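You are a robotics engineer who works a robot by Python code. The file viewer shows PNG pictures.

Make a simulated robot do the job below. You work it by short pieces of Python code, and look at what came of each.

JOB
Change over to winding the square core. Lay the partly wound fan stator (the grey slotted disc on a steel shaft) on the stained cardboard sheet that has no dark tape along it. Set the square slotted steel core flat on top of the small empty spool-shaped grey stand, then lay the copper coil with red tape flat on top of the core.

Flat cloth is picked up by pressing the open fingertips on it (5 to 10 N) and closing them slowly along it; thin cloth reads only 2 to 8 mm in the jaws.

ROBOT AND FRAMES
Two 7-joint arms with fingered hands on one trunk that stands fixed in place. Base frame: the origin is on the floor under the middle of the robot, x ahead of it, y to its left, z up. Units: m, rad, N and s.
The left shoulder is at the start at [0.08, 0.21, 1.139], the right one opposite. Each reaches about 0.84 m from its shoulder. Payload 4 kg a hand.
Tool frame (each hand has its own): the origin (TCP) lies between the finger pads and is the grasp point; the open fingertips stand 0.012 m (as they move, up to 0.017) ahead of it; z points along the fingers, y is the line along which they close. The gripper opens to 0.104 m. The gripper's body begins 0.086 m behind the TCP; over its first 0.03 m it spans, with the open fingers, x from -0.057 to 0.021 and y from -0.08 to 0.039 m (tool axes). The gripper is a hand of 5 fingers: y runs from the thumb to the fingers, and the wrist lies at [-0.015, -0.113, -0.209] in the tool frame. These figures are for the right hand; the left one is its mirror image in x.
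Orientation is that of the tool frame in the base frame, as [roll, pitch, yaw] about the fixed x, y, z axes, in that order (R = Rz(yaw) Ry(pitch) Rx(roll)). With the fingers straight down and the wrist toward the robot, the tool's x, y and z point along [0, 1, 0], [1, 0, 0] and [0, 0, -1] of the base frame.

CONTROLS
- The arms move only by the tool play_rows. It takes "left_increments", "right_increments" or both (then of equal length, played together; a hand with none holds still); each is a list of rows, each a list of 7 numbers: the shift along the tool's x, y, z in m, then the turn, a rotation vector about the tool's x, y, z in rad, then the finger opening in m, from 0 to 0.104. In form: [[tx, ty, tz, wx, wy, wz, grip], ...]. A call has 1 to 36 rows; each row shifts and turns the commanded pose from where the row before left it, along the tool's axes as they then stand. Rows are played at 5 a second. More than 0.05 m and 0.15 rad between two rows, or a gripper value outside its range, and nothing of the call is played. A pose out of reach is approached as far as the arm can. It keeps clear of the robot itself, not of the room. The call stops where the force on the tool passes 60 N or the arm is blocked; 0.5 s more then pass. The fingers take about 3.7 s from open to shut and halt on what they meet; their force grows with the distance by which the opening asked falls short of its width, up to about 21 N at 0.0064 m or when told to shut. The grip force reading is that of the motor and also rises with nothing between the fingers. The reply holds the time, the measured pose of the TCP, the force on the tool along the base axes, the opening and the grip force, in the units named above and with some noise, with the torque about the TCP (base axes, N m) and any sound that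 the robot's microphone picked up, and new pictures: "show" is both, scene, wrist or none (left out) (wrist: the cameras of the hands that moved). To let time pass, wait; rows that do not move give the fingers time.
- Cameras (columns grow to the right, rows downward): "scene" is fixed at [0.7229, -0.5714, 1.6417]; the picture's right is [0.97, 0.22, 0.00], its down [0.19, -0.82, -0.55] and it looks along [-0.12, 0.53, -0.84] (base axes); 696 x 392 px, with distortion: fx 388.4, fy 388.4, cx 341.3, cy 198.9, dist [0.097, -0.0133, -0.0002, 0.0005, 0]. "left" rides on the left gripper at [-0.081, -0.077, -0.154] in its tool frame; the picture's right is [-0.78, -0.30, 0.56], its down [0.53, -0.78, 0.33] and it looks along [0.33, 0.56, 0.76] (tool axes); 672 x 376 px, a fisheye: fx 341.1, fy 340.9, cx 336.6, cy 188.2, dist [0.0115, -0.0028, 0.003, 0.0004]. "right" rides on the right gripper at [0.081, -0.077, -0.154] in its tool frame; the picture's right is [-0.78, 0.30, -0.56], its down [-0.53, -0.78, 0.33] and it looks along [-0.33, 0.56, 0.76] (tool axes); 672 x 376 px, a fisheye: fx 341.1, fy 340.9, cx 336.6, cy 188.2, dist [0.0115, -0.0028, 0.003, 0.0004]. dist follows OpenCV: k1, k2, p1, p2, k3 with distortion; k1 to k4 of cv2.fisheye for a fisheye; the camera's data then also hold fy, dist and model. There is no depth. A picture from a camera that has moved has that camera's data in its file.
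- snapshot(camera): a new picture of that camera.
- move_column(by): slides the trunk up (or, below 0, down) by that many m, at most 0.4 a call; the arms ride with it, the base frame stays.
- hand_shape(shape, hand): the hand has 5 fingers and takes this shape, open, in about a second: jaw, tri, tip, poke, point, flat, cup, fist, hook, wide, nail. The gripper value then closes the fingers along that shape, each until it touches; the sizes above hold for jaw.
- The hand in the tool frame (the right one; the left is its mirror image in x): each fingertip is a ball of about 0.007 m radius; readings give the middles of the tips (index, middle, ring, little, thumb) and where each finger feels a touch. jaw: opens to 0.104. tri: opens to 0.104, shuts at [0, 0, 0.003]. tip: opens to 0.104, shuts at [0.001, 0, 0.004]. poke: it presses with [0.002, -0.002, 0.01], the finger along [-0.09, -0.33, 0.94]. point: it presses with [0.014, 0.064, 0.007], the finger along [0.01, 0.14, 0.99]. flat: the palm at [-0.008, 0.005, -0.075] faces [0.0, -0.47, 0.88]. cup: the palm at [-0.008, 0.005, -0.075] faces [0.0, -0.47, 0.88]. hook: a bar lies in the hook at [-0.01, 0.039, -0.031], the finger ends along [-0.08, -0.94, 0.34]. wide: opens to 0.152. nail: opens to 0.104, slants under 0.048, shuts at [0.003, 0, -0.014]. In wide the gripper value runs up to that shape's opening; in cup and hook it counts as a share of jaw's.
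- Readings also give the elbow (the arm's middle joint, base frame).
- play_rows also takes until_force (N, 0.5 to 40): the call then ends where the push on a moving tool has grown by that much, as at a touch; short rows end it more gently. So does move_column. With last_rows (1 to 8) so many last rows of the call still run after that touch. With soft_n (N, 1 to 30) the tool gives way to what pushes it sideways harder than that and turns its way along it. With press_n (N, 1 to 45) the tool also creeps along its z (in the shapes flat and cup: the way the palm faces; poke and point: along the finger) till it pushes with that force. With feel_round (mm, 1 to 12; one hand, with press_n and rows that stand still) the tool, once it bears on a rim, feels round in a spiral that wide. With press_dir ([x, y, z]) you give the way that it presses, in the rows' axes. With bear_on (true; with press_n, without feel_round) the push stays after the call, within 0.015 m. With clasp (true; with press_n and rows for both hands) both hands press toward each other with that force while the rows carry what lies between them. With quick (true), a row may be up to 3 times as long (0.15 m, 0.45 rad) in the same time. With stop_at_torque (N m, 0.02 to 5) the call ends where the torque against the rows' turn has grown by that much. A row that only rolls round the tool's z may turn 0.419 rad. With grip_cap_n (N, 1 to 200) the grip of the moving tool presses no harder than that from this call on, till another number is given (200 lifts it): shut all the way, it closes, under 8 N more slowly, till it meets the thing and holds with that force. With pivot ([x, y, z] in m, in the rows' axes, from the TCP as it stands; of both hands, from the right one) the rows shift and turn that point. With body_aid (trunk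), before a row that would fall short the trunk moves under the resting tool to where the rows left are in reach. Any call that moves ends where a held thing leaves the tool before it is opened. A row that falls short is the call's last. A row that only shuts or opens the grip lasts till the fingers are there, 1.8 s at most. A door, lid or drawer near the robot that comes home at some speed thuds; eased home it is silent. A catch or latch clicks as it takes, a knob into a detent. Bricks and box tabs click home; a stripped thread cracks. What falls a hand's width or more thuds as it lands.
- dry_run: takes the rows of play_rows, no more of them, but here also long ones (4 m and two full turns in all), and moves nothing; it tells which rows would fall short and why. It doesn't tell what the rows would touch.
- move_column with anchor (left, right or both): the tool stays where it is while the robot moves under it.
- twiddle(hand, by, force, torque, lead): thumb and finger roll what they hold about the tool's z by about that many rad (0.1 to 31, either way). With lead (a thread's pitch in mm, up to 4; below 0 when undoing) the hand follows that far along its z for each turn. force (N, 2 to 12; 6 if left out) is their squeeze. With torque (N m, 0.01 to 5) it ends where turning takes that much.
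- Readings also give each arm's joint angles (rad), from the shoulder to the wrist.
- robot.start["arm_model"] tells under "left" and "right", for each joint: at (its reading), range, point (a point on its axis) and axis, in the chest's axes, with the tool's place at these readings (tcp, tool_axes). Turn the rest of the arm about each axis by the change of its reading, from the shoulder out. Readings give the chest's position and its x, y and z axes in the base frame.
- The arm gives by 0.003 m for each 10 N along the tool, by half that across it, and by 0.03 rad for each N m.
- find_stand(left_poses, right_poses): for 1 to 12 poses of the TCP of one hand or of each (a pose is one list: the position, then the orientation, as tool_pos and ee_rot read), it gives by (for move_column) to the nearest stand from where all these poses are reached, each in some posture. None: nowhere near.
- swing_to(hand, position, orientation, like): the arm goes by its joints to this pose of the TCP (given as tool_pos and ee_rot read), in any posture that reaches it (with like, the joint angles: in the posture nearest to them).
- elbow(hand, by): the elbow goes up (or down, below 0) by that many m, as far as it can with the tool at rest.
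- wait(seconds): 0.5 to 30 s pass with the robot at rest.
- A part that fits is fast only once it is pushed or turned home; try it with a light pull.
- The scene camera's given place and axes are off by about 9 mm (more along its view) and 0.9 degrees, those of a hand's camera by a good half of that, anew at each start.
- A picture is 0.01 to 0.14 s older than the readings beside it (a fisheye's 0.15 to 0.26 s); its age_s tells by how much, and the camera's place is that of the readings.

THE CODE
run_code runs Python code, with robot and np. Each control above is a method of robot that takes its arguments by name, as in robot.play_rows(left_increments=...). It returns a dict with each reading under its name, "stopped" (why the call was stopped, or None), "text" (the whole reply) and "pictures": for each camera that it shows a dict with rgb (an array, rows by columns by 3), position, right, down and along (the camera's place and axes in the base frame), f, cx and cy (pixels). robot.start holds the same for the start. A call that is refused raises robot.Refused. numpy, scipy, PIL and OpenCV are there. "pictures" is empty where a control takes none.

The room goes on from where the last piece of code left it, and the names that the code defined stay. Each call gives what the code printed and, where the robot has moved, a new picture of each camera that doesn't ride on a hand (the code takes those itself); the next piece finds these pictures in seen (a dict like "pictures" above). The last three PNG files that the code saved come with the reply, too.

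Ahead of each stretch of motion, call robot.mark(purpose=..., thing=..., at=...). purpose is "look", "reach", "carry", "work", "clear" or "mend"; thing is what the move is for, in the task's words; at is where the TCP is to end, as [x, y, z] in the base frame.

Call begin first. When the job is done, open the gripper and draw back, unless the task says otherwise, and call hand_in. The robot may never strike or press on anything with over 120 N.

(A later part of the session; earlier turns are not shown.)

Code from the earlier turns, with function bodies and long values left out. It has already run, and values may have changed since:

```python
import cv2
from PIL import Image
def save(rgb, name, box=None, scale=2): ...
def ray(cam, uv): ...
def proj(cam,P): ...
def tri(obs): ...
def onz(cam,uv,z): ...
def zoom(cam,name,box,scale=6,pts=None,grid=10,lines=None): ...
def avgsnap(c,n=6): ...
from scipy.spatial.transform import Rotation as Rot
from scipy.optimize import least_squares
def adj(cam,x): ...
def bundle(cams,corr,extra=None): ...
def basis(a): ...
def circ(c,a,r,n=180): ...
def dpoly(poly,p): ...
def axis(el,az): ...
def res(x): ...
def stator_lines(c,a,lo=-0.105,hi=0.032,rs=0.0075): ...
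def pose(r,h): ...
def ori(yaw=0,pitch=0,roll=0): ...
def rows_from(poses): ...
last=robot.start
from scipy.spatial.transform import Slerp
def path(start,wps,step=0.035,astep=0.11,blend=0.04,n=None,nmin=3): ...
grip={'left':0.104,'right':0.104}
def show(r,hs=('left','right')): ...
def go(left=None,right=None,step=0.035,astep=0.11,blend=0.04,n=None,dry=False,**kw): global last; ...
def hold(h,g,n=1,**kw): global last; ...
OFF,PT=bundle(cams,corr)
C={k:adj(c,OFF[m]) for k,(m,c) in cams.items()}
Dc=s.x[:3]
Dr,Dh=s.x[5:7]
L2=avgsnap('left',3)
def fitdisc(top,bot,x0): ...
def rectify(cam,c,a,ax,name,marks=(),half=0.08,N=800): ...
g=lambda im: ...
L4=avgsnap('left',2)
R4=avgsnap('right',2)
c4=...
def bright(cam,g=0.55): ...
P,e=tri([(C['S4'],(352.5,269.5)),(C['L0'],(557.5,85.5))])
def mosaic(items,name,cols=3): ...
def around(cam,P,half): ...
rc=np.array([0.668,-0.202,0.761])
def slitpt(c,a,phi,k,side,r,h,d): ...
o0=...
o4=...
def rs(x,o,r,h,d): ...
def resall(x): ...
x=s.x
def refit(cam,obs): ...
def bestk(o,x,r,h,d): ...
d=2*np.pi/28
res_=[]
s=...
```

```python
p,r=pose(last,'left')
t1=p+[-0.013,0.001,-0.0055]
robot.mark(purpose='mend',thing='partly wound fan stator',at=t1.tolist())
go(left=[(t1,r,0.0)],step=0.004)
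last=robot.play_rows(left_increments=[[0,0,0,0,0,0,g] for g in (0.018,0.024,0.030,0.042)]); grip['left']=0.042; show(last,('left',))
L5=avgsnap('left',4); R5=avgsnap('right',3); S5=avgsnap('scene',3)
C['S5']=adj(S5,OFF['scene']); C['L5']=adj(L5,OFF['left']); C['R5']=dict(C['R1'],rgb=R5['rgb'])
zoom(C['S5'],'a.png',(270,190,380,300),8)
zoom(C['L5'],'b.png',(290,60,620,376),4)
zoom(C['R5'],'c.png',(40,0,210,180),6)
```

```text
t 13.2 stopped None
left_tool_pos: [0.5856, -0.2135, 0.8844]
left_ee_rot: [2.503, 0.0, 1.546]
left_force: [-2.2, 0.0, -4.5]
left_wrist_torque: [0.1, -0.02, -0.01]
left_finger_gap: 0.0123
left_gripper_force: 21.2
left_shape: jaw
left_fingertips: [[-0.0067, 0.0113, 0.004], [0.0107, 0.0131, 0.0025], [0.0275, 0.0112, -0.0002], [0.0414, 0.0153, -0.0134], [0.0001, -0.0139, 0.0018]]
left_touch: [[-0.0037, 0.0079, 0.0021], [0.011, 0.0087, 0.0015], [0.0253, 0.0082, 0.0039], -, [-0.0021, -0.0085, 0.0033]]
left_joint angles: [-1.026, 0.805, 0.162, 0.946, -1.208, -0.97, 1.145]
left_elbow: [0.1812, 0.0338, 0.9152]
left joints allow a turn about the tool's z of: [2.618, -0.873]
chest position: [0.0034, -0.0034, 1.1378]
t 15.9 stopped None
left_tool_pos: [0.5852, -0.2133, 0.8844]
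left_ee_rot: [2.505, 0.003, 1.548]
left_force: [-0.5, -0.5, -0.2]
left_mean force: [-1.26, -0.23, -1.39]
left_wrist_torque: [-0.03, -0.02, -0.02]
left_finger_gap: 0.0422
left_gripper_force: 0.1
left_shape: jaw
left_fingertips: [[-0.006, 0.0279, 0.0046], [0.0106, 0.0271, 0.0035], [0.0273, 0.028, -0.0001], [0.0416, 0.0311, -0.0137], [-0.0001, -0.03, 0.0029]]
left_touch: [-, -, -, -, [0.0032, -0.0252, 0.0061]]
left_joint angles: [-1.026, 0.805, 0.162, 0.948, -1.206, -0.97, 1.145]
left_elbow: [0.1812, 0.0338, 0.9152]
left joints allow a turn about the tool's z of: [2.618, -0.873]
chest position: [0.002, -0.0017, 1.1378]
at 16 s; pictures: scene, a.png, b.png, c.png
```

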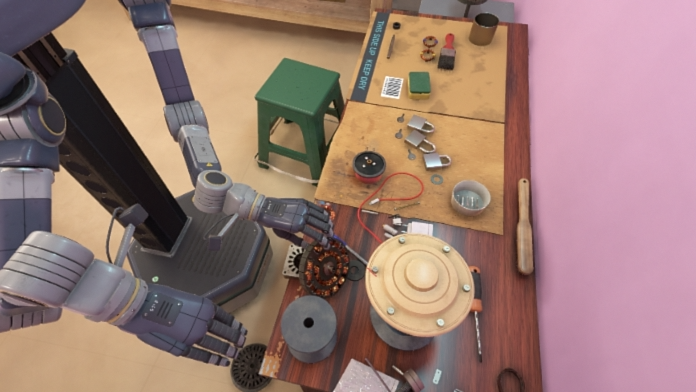

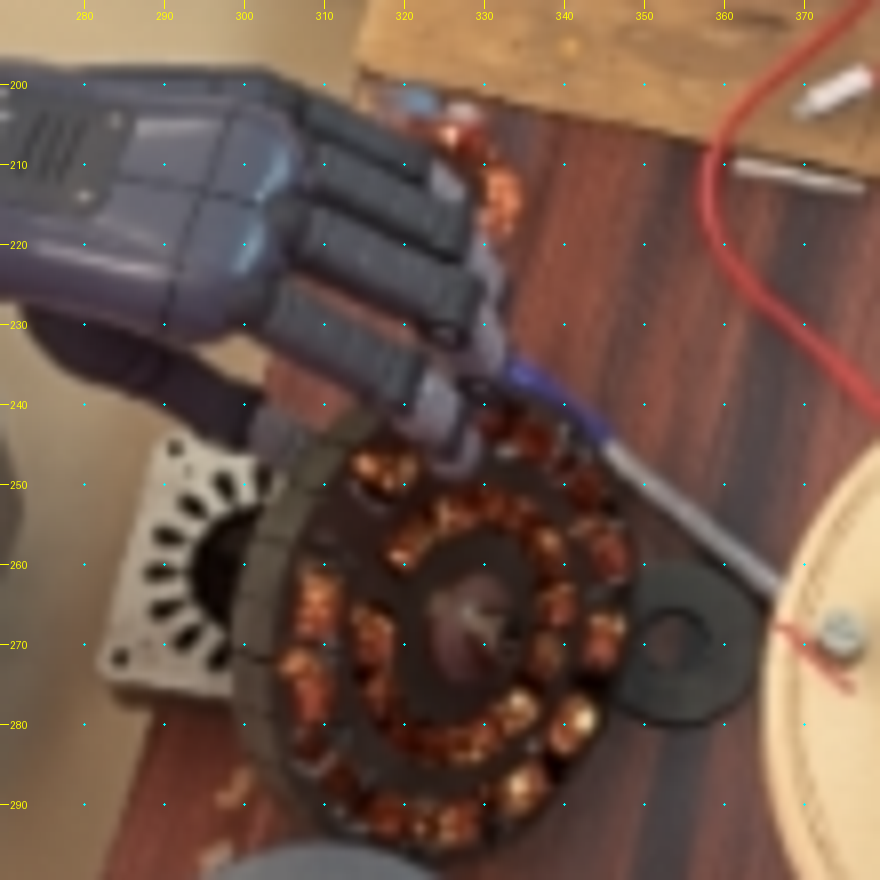

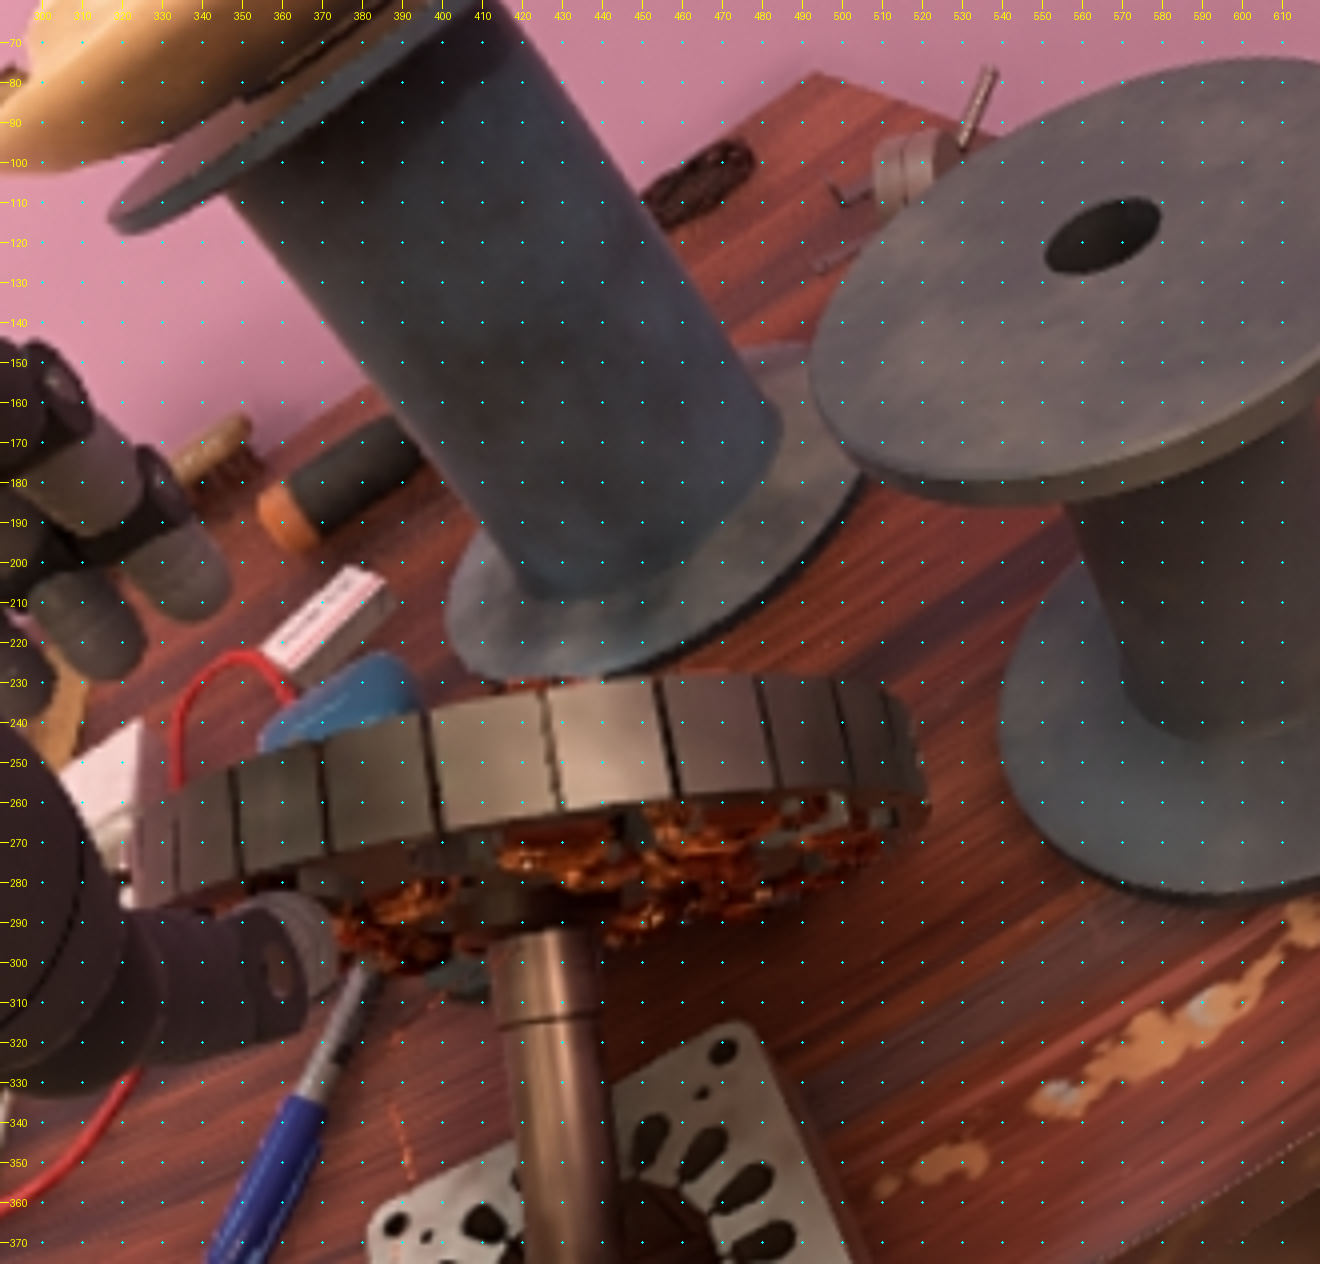

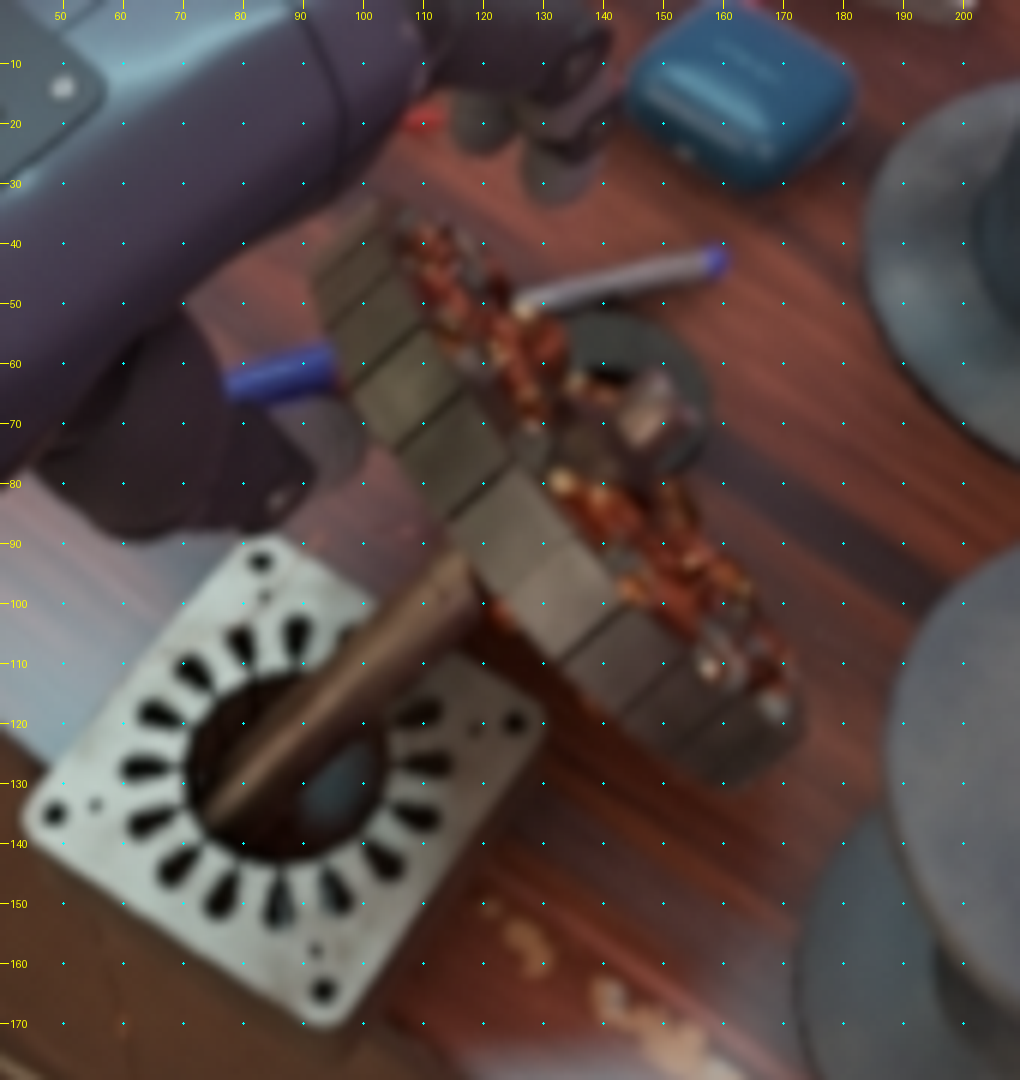

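```python
old={k:PT[k].copy() for k in ('coreNL','coreNR','coreFL','coreFR')}
for k,uv0,uv in (('coreNL',(49.6,134.7),(48.5,135.1)),('coreNR',(94.4,163.8),(93.2,164.5)),('coreFL',(83.4,92.3),(82.8,93)),('coreFR',(126,119.2),(125.1,119.8))):
    PT[k]=old[k]+onz(C['R1'],uv,.7777)-onz(C['R1'],uv0,.7777); print(k,(PT[k]-old[k]).round(4))
C['L5']=refit(adj(L5,OFF['left']),{'coreFR':(470.3,322.2),'coreFL':(388.4,365.6),'standhole':(565.2,118.2),'farcorner':(493.6,77)})
o5=[('L5',1,-3,[(332.5,258),(347.5,251.5),(369.3,244.7),(395.7,237.5),(425.3,232),(453.7,229),(479,228),(498,228.5)]),('L5',-1,-3,[(334.5,284),(350,279.5),(371.5,273.5),(399,267.5),(429.3,262.3),(458.7,258.5),(484,257),(503,257)]),
('R5',-1,-3,[(94,55),(98.5,64.5),(105.5,75),(114,86),(123,98.5),(132.3,110),(141.5,119.5)]),('R5',1,-3,[(105,45),(111,54.5),(117.5,64.5),(125.5,76.5),(135,89),(144,100),(153,110)]),('S5',-1,0,[(301,256.5),(299.3,264),(298.5,271.5)])]
def fitslit(o,x0,extra=None):
    s=least_squares(lambda x:np.r_[rs(x,o,Dr,Dh,d),extra(x) if extra else []],x0,x_scale=0.01,loss='soft_l1'); q=s.x
    print(q.round(4),s.cost,np.degrees(q[3:6]).round(1)); print(s.fun.round(1))
    a=axis(q[3],q[4]); B=circ(q[:3]-a*Dh/2,a,Dr,720); print('lowest',B[B[:,2].argmin()],'tip',q[:3]-0.095*a)
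    return q[:3],a,q
c5,a5,q5=fitslit(o5,[0.605,-0.235,0.82,0.6,-0.28,0.25])
p,r=pose(last,'left'); tips=[p+r.apply(t) for t in last['left_fingertips']]
lat5,up5=rectify(C['S5'],c5,a5,0.012,'a.png',tips)
q=res_[1]; rectify(C['L4'],q[:3],axis(q[3],q[4]),-0.012,'b.png')
print([np.round([(t-c5)@lat5,(t-c5)@up5,(t-c5)@a5],4).tolist() for t in tips])
Sf=np.concatenate([circ(c5+a5*t,a5,Dr,360) for t in (-Dh/2,Dh/2)]); Fl=np.concatenate([circ(PT['standhole']-[0,0,t],[0,0,1],0.0545) for t in (0,0.005)])
print('gap to stand',np.linalg.norm(Sf[:,None]-Fl[None],axis=2).min())
```

```text
coreNL [-0.0012  0.0008  0.    ]
coreNR [-0.0015  0.0006  0.    ]
coreFL [-0.0012 -0.0001  0.    ]
coreFR [-0.0014  0.0004 -0.    ]
refit [ 0.0004  0.0004 -0.0017] [-0.0009 -0.0017  0.0009] 1.21
[ 0.6088 -0.2334  0.8168  0.5774 -0.3589  0.3607] 10.34409712782402 [ 33.1 -20.6  20.7]
[ 1.3 -0.3  1.  -0.7  0.3 -0.9  0.2 -0.1 -0.4  0.3 -0.4  0.1 -1.   0.2
 -0.9  0.9  0.8 -0.1  0.4 -1.   0.7 -0.7  0.5 -0.3  0.2  0.  -0.   0.2
 -0.1 -0.3  0.1 -0.4 -0.7  0.6 -0.6  0.2 -0.9  0.6 -1.1  1.3 -0.7  0.6
 -0.3 -0.  -0.3 -0.4  0.1  0.1 -1.  -0.5 -0.7  0.2 -0.4 -0.1 -0.5 -0.7
 -0.  -0.6 -0.1 -1.1  0.3 -0.2 -0.2 -0.8 -0.4 -1.1]
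lowest [ 0.63754176 -0.24406001  0.75496009] tip [ 0.53423392 -0.20544246  0.76496817]
[[0.0132, 0.0693, 0.0411], [0.0285, 0.0732, 0.0357], [0.0438, 0.0798, 0.0318], [0.0555, 0.0959, 0.0303], [0.003, 0.0671, -0.0162]]
gap to stand 0.02939392983897002
at 16 s; pictures: a.png, b.png
```

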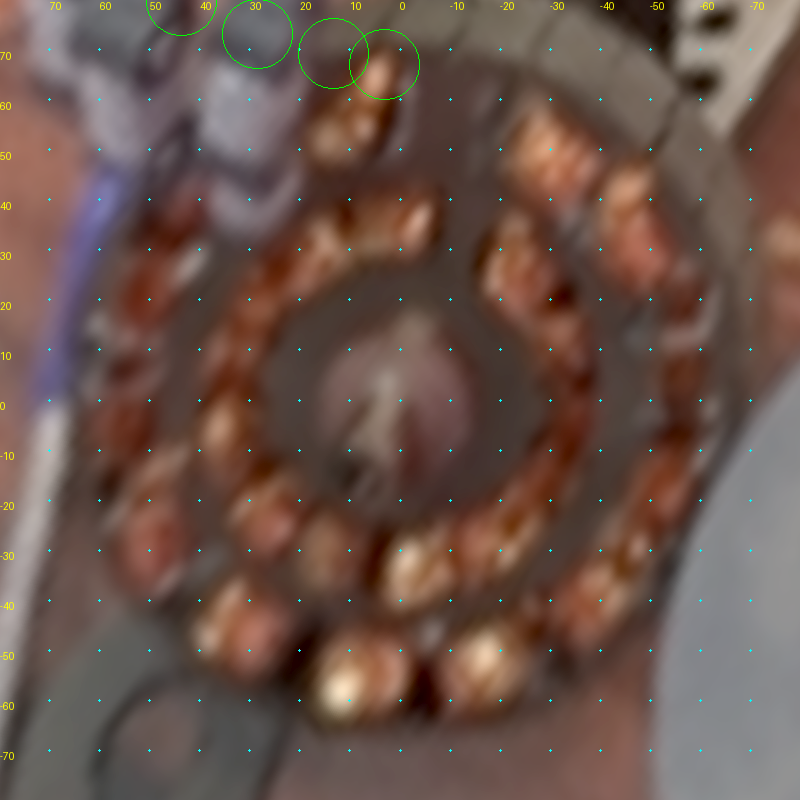

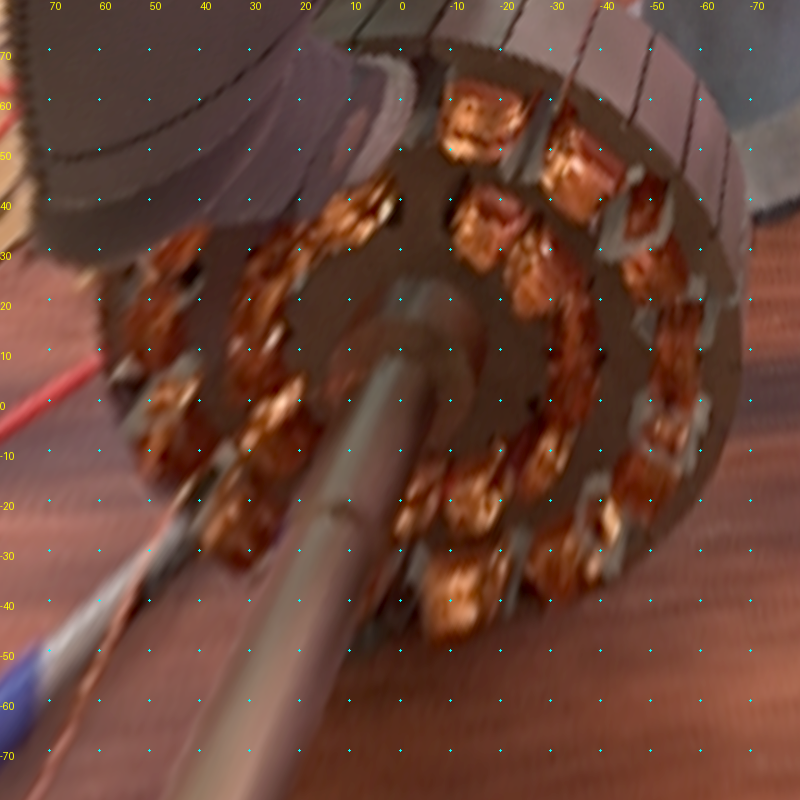

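```python
wp=np.array([onz(C['sc'],uv,0.967) for uv in [(365,275),(474,290),(420,233),(422,337),(380,245),(460,323),(380,318),(460,250)]])
sw=least_squares(lambda x:np.hypot(wp[:,0]-x[0],wp[:,1]-x[1])-x[2],[0.8,-0.27,0.1]); wood=sw.x; print('wood',wood)
def discframe(a):
    u=np.array([0,0,1.])-a*a[2]; u/=np.linalg.norm(u); return np.cross(u,a),u
def grasp_pose(c,a,psi=27,depth=0.043,off=0.011):
    lat,u=discframe(a); ps=np.radians(psi)
    z=-(np.cos(ps)*u+np.sin(ps)*lat); x=np.cross(a,z)
    R=Rot.from_matrix(np.array([x,a,z]).T)
    return c-z*(depth+0.0035)-x*off,R
G2,R2g=grasp_pose(c5,a5)
print(G2,R2g.as_euler('xyz'))
piv=c5-a5*Dh/2-up5*Dr
def about(P,R,piv,axis_,deg):
    Q=Rot.from_rotvec(np.array(axis_)*np.radians(deg)); return piv+Q.apply(P-piv),Q*R
U2,RU=about(G2,R2g,piv,lat5,23)
print('upright',U2,RU.apply([0,1,0]))
hand=np.array([[x,y,z] for x in (-0.024,0.017,0.058) for y,z in ((0.025,0.011),(0.05,-0.03),(0.05,-0.075),(0.039,-0.1),(0,-0.129),(-0.068,-0.129),(-0.055,-0.06))]+[[-0.081+dx,-0.077+dy,-0.154+dz] for dx in (-.025,.025) for dy in (-.025,.025) for dz in (-.03,.02)])
def clear(P,R,pts=hand):
    W=P+R.apply(pts)
    dw=np.hypot(np.maximum(np.hypot(W[:,0]-wood[0],W[:,1]-wood[1])-wood[2],0),np.maximum(np.abs(W[:,2]-0.965)-0.025,0)).min()
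    ds=np.hypot(np.maximum(np.hypot(*(W[:,:2]-PT['standhole'][:2]).T)-0.055,0),np.maximum(W[:,2]-0.856,0)).min()
    return round(dw,3),round(ds,3),round(W[:,2].min(),3)
print(clear(G2,R2g),clear(U2,RU),clear(U2+[0,0,0.04],RU))
p,r=pose(last,'left')
ps=[(p,r,.042),(G2,R2g,.042),(U2,RU,.02),(U2+[0,0,0.03],RU,.02),(U2+[-0.03,0.1,0.1],Rot.from_euler('z',12,degrees=True)*RU,.02),(np.array([0.65,0.255,0.96]),Rot.from_euler('z',20,degrees=True)*RU,.02),(np.array([0.65,0.255,0.87]),Rot.from_euler('z',20,degrees=True)*RU,.02)]
print(robot.dry_run(left_increments=rows_from(ps))['text'])
```

```text
wood [ 0.8027081  -0.28030275  0.0977333 ]
[ 0.58900733 -0.21390926  0.855723  ] [2.5102666  0.39022004 0.94066712]
upright [ 0.63004102 -0.22930118  0.86960624] [ 0.92183744 -0.34578528  0.1750665 ]
(np.float64(0.103), np.float64(0.07), np.float64(0.839)) (np.float64(0.046), np.float64(0.059), np.float64(0.838)) (np.float64(0.037), np.float64(0.081), np.float64(0.878))
every row is in reach
left fingertips at the last pose, as now bent (base frame): [[0.677, 0.247, 0.874], [0.679, 0.262, 0.866], [0.68, 0.278, 0.862], [0.682, 0.298, 0.867], [0.621, 0.254, 0.862]]
at 16 s; pictures: scene
```

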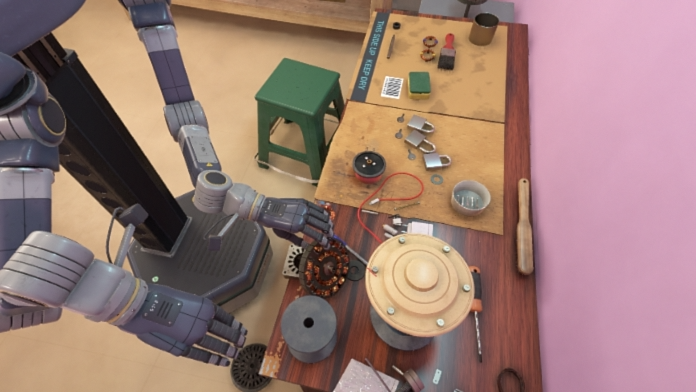

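```python
p,r=pose(last,'left')
mid=c5+lat5*0.010+up5*0.064; rm=Slerp([0,1],Rot.concatenate([r,R2g]))(0.5)
robot.mark(purpose='mend',thing='partly wound fan stator',at=G2.tolist())
go(left=[(mid,rm,0.042),(G2,R2g,0.042)],step=0.012,astep=0.09,blend=0.01)
L6=avgsnap('left',4); R6=avgsnap('right',3); S6=avgsnap('scene',3)
C['S6']=adj(S6,OFF['scene']); C['L6']=adj(L6,OFF['left']); C['R6']=dict(C['R1'],rgb=R6['rgb'])
p,r=pose(last,'left'); tips=[p+r.apply(t) for t in last['left_fingertips']]
ln=stator_lines(c5,a5,-0.096,0.027)
zoom(C['S6'],'a.png',(270,190,380,300),8,lines=ln,pts=tips)
zoom(bright(C['L6'],0.7),'b.png',(270,100,620,376),4,lines=ln,pts=tips)
zoom(C['R6'],'c.png',(40,0,210,180),6,lines=ln,pts=tips)
```

```text
t 18.3 stopped None
left_tool_pos: [0.5896, -0.2119, 0.8565]
left_ee_rot: [2.509, 0.389, 0.942]
left_force: [-1.0, -0.5, -0.6]
left_wrist_torque: [0.03, 0.01, 0.0]
left_finger_gap: 0.0422
left_gripper_force: 0.2
left_shape: jaw
left_fingertips: [[-0.006, 0.0279, 0.0046], [0.0106, 0.0271, 0.0035], [0.0273, 0.028, -0.0001], [0.0416, 0.0311, -0.0137], [0.0001, -0.029, 0.0028]]
left_joint angles: [-0.579, 0.59, -0.049, 1.143, 0.291, -0.443, 0.133]
left_elbow: [0.2042, 0.1301, 0.8766]
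left joints allow a turn about the tool's z of: [1.745, -2.269]
chest position: [0.0023, -0.0024, 1.1379]
at 19 s; pictures: scene, a.png, b.png, c.png
```

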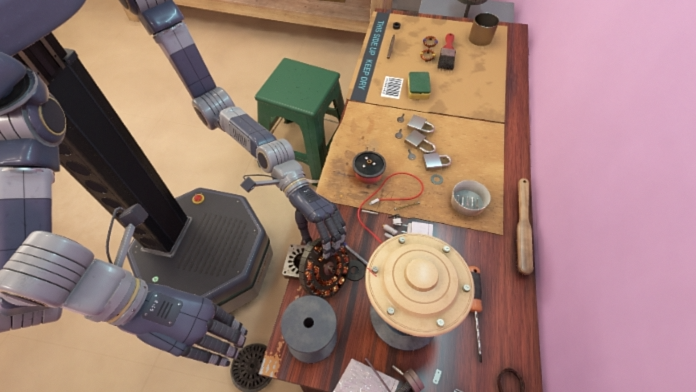

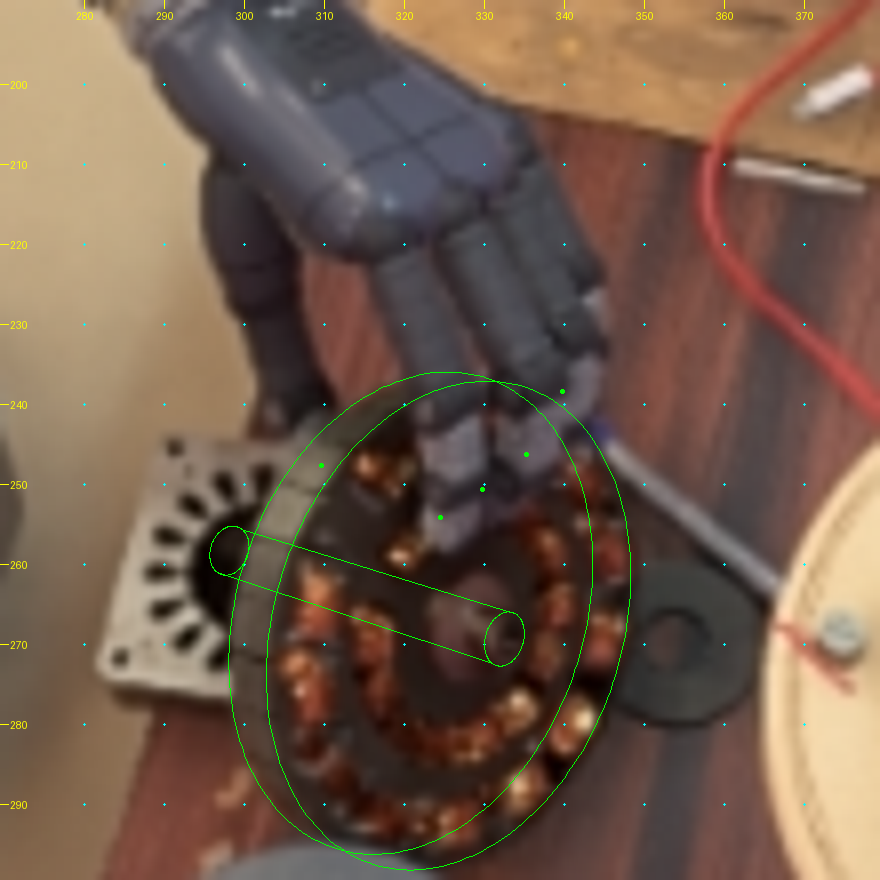

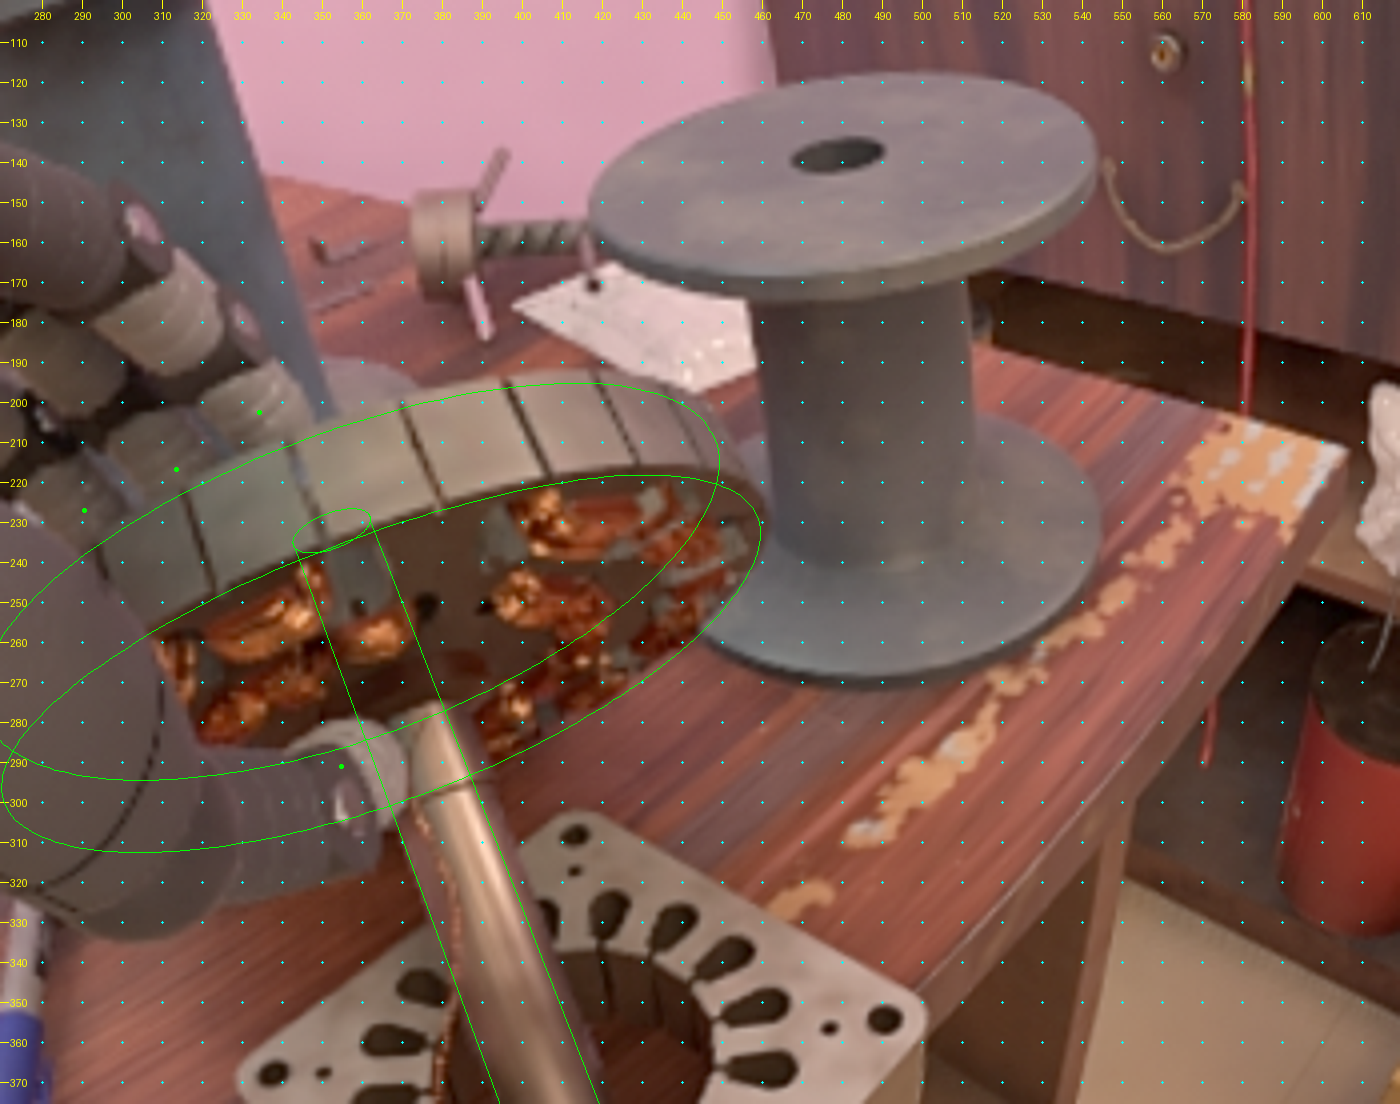

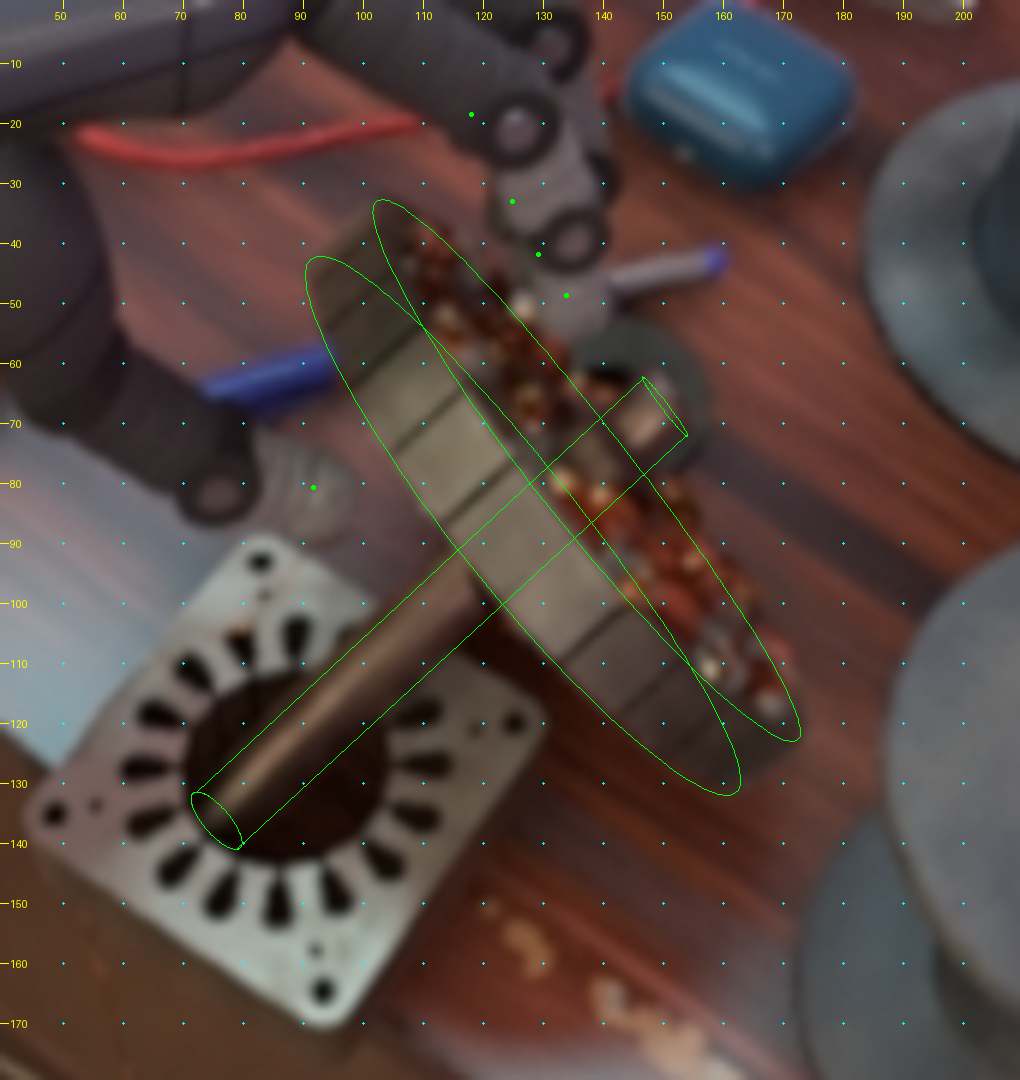

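```python
def tipinfo(c,a):
    p,r=pose(last,'left'); lat,u=discframe(a)
    for t in last['left_fingertips']:
        q=p+r.apply(t)-c; print('ax %.4f r %.4f ang %.0f'%(q@a,np.hypot(q@lat,q@u),np.degrees(np.arctan2(q@lat,q@u))))
tipinfo(c5,a5)
p,r=pose(last,'left'); dlt=r.inv().apply(G2-p)*0.8
last=robot.play_rows(left_increments=[[*map(float,dlt),0,0,0,0.036],[0,0,0,0,0,0,0],[0,0,0,0,0,0,0]]); grip['left']=0.0; show(last,('left',))
tipinfo(c5,a5)
L7=avgsnap('left',3); R7=avgsnap('right',2)
save(L7['rgb'],'L1.png'); save(R7['rgb'],'R1.png',(0,0,336,188),4)
```

```text
ax 0.0282 r 0.0462 ang 7
ax 0.0274 r 0.0447 ang 28
ax 0.0283 r 0.0515 ang 47
ax 0.0314 r 0.0698 ang 54
ax -0.0287 r 0.0462 ang 15
t 21.1 stopped None
left_tool_pos: [0.5889, -0.2158, 0.8566]
left_ee_rot: [2.505, 0.385, 0.944]
left_force: [1.2, 0.1, 2.5]
left_mean force: [0.83, -0.04, 2.82]
left_wrist_torque: [0.06, -0.08, 0.01]
left_finger_gap: 0.0234
left_gripper_force: 9.5
left_shape: jaw
left_fingertips: [[-0.0058, 0.019, 0.0041], [0.0122, 0.02, 0.0042], [0.0278, 0.0208, -0.0001], [0.0428, 0.0182, -0.0118], [0.0003, -0.0182, 0.0027]]
left_touch: [[-0.0046, 0.0148, 0.0055], [0.0114, 0.0151, 0.0053], [0.0284, 0.0154, -0.0008], [0.0423, 0.0151, -0.0076], [-0.0003, -0.0125, 0.0037]]
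left_joint angles: [-0.586, 0.592, -0.045, 1.14, 0.281, -0.438, 0.14]
left_elbow: [0.2073, 0.1271, 0.8784]
left joints allow a turn about the tool's z of: [1.745, -2.269]
chest position: [0.002, -0.0023, 1.1379]
ax 0.0200 r 0.0460 ang 3
ax 0.0210 r 0.0421 ang 26
ax 0.0218 r 0.0488 ang 45
ax 0.0191 r 0.0655 ang 54
ax -0.0172 r 0.0450 ang 11
at 21 s; pictures: scene, L1.png, R1.png
```

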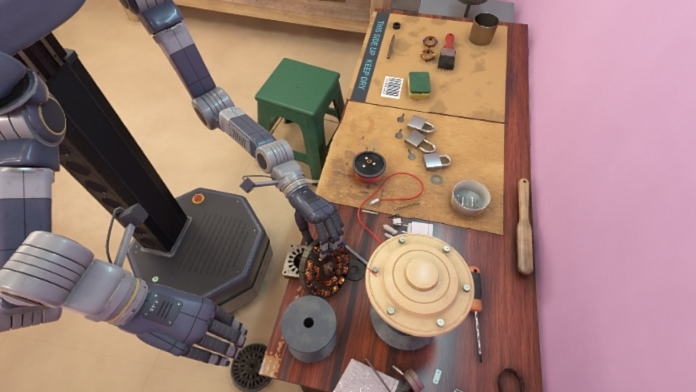

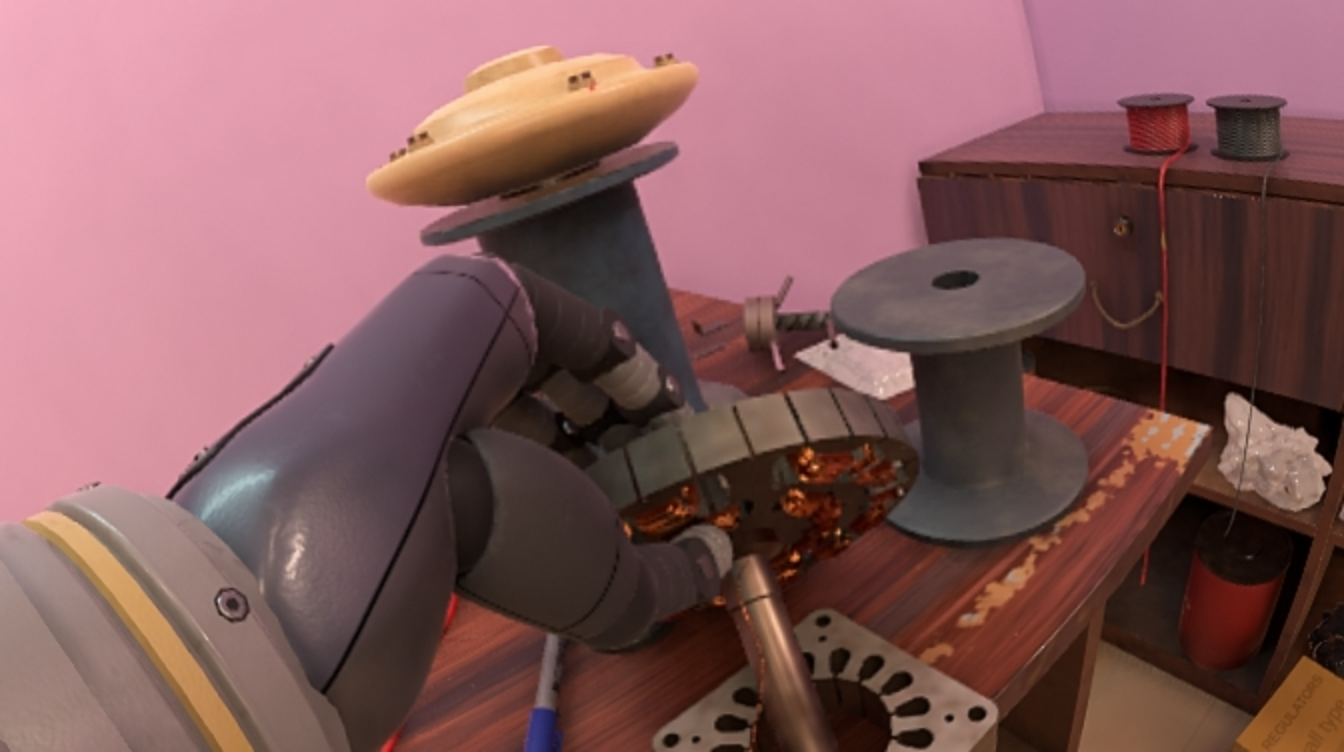

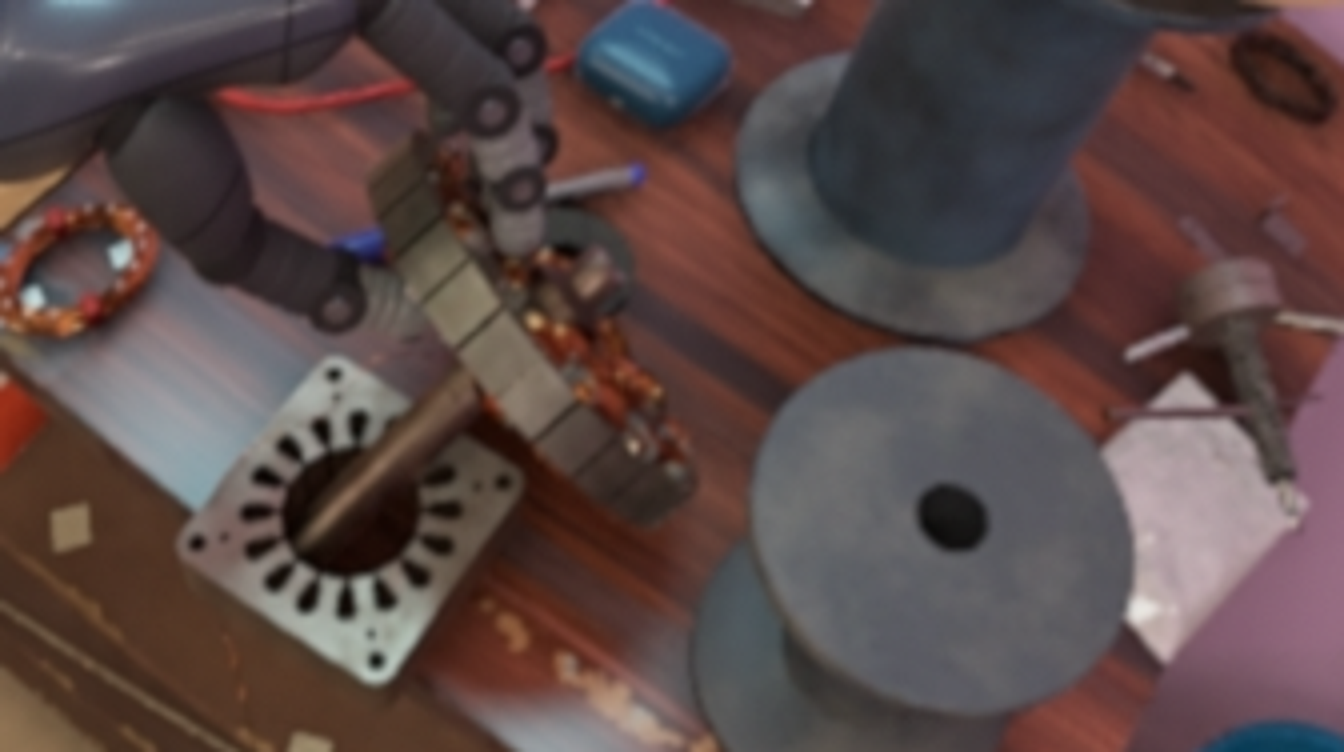

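```python
p,r=pose(last,'left')
G3,_=grasp_pose(c5,a5,27,0.0225,0.0115)
dlt=r.inv().apply(G3-p); print(dlt)
robot.mark(purpose='mend',thing='partly wound fan stator',at=G3.tolist())
dlt[0]*=0.5
rows=[[0,0,0,0,0,0,0.034]]+[[*map(float,dlt*w),0,0,0,0.034] for w in (0.25,0.35,0.28,0.12)]
last=robot.play_rows(left_increments=rows); grip['left']=0.034; show(last,('left',)); tipinfo(c5,a5)
hold('left',0.0,2); tipinfo(c5,a5)
L7=avgsnap('left',3); R7=avgsnap('right',2)
save(L7['rgb'],'L1.png'); save(R7['rgb'],'R1.png',(0,0,336,188),4)
```

```text
[ 0.00118323 -0.00108258  0.02006071]
t 23.2 stopped None
left_tool_pos: [0.5946, -0.2263, 0.84]
left_ee_rot: [2.509, 0.387, 0.944]
left_force: [0.1, 0.2, 0.4]
left_wrist_torque: [-0.01, 0.02, -0.04]
left_finger_gap: 0.0338
left_gripper_force: 0.1
left_shape: jaw
left_fingertips: [[-0.0058, 0.0236, 0.0033], [0.0111, 0.0238, 0.0036], [0.0282, 0.0251, -0.0003], [0.0426, 0.0272, -0.0118], [0.0003, -0.0252, 0.0036]]
left_joint angles: [-0.597, 0.62, -0.052, 1.042, 0.291, -0.37, 0.133]
left_elbow: [0.2128, 0.1222, 0.8827]
left joints allow a turn about the tool's z of: [0.175, -2.094]
chest position: [0.0023, -0.0025, 1.1379]
ax 0.0231 r 0.0282 ang -10
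ax 0.0233 r 0.0222 ang 27
ax 0.0245 r 0.0312 ang 60
ax 0.0266 r 0.0491 ang 67
ax -0.0257 r 0.0246 ang 1
t 24.7 stopped None
left_tool_pos: [0.5945, -0.2264, 0.8396]
left_ee_rot: [2.508, 0.385, 0.942]
left_force: [0.7, 0.2, 0.2]
left_mean force: [1.22, -0.29, 0.88]
left_wrist_torque: [0.06, -0.12, -0.12]
left_finger_gap: 0.0248
left_gripper_force: 21.3
left_shape: jaw
left_fingertips: [[-0.0062, 0.0211, 0.0043], [0.0114, 0.0219, 0.003], [0.0278, 0.0223, 0.0007], [0.0429, 0.0211, -0.0122], [0.0005, -0.0152, 0.0019]]
left_touch: [[-0.0063, 0.0167, 0.0036], [0.011, 0.0173, 0.0028], [0.0274, 0.0164, -0.0003], [0.0431, 0.0172, -0.0117], [-0.0005, -0.0099, 0.0015]]
left_joint angles: [-0.595, 0.62, -0.056, 1.04, 0.295, -0.368, 0.129]
left_elbow: [0.2128, 0.1222, 0.8827]
left joints allow a turn about the tool's z of: [0.175, -2.094]
chest position: [0.0024, -0.0025, 1.1378]
ax 0.0203 r 0.0274 ang -13
ax 0.0211 r 0.0225 ang 27
ax 0.0215 r 0.0299 ang 61
ax 0.0203 r 0.0493 ang 67
ax -0.0160 r 0.0258 ang 3
at 26 s; pictures: scene, L1.png, R1.png
```

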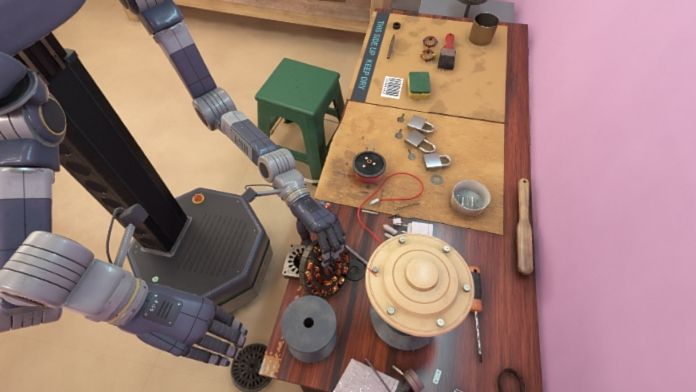

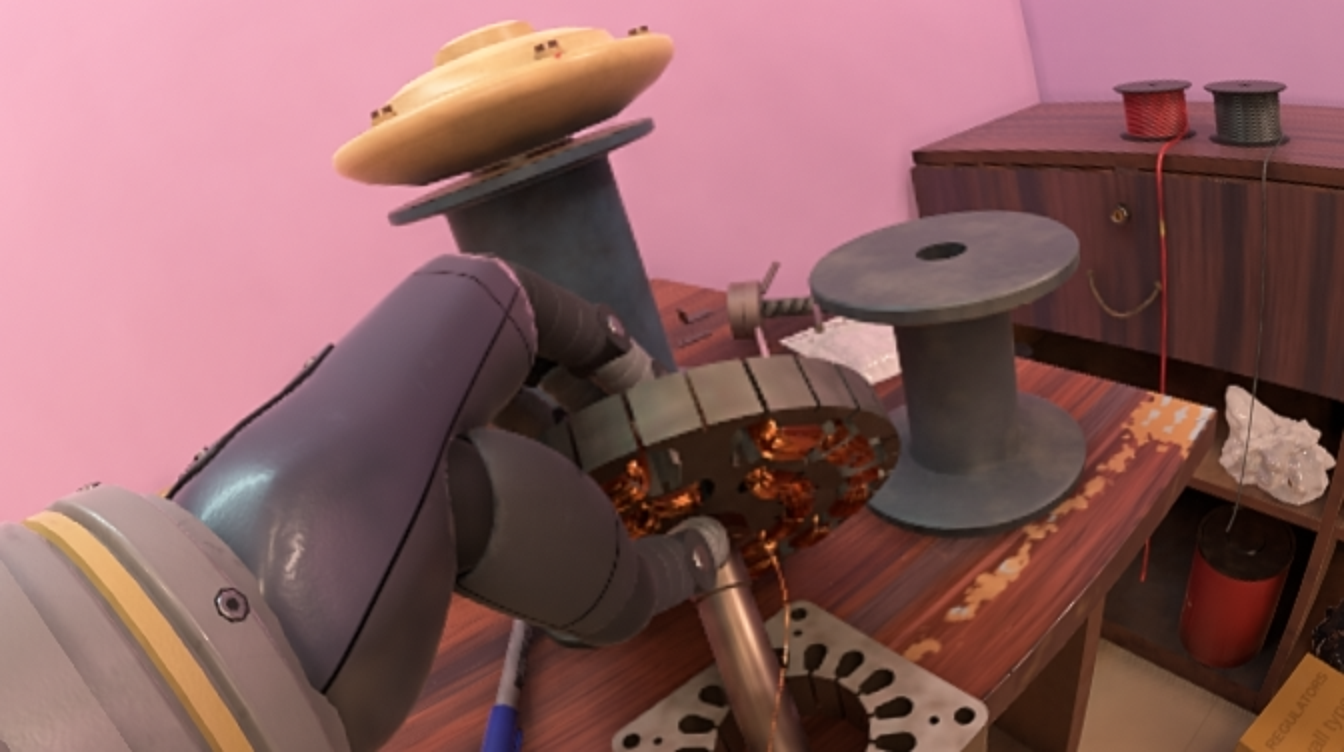

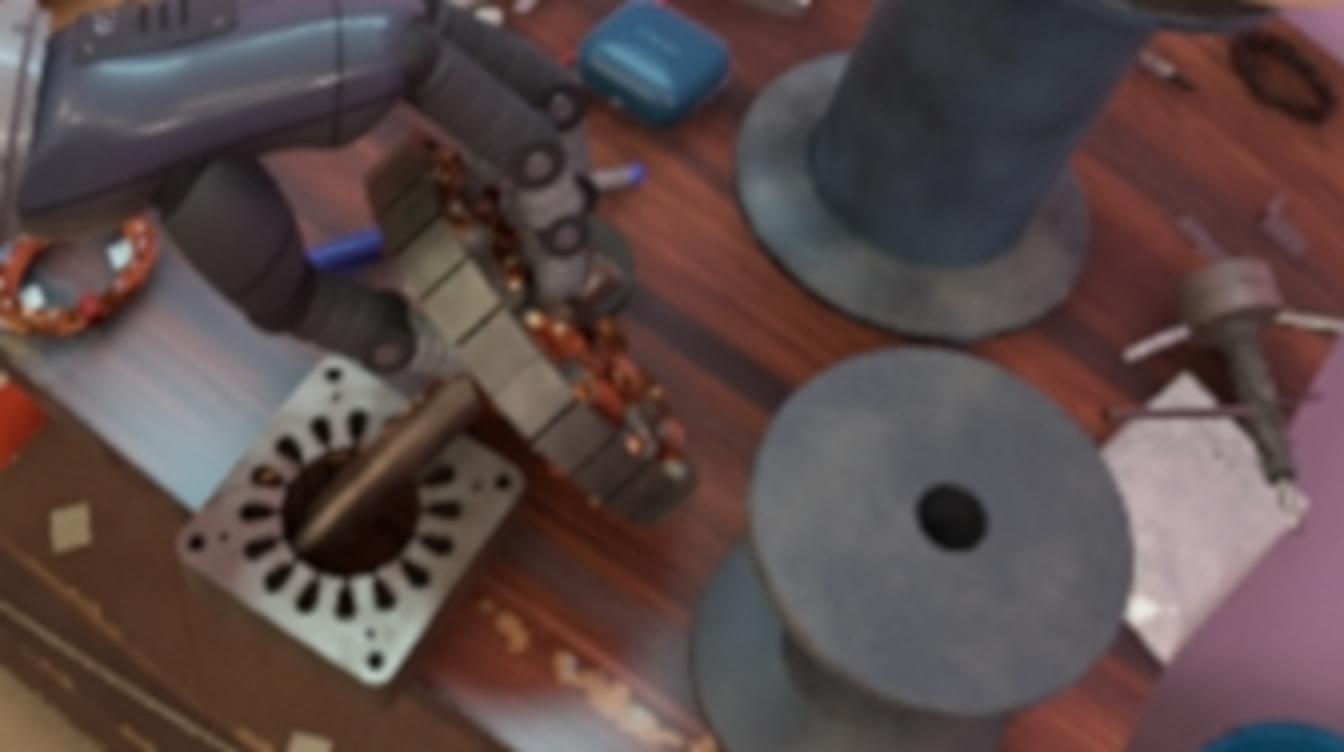

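```python
p,r=pose(last,'left')
cin=r.inv().apply(c5-p); ain=r.inv().apply(a5)
wps=[]
for dg in (7,15,22):
    P_,R_=about(p,r,piv,lat5,dg); wps.append((P_+[0,0,0.002*dg/22],R_,0.0))
wps.append((wps[-1][0]+[0,0,0.010],wps[-1][1],0.0))
robot.mark(purpose='carry',thing='partly wound fan stator',at=wps[-1][0].tolist())
go(left=wps,step=0.005,astep=0.06,blend=0.003)
L8=avgsnap('left',2); R8=avgsnap('right',2)
g=lambda im:cv2.cvtColor(im[195:250,340:430],cv2.COLOR_RGB2GRAY).astype(np.float32)
print(cv2.phaseCorrelate(g(L7['rgb']),g(L8['rgb'])))
save(L8['rgb'],'L1.png'); save(R8['rgb'],'R1.png',(0,0,336,188),4)
```

```text
t 28.7 stopped None
left_tool_pos: [0.6282, -0.2398, 0.8565]
left_ee_rot: [2.927, 0.457, 1.108]
left_force: [-0.2, -0.9, -12.5]
left_wrist_torque: [-0.04, 0.03, -0.01]
left_finger_gap: 0.0234
left_gripper_force: 20.6
left_shape: jaw
left_fingertips: [[-0.0054, 0.0203, 0.0039], [0.0118, 0.0208, 0.0034], [0.0267, 0.0209, -0.0009], [0.041, 0.0204, -0.0117], [0.0009, -0.0164, 0.0026]]
left_touch: [[-0.0047, 0.0155, 0.0038], [0.0108, 0.0157, 0.0036], [0.0277, 0.0151, -0.0014], [0.0417, 0.0141, -0.0117], [0.0013, -0.0111, 0.0023]]
left_joint angles: [-0.579, 0.986, -0.016, 0.714, 0.284, -0.782, 0.241]
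left_elbow: [0.2792, 0.0775, 0.9545]
left joints allow a turn about the tool's z of: [0.698, -1.047]
chest position: [0.0056, -0.0028, 1.1384]
((-0.47566284862803343, 5.154676459255658), 0.600897951832524)
at 30 s; pictures: scene, L1.png, R1.png
```

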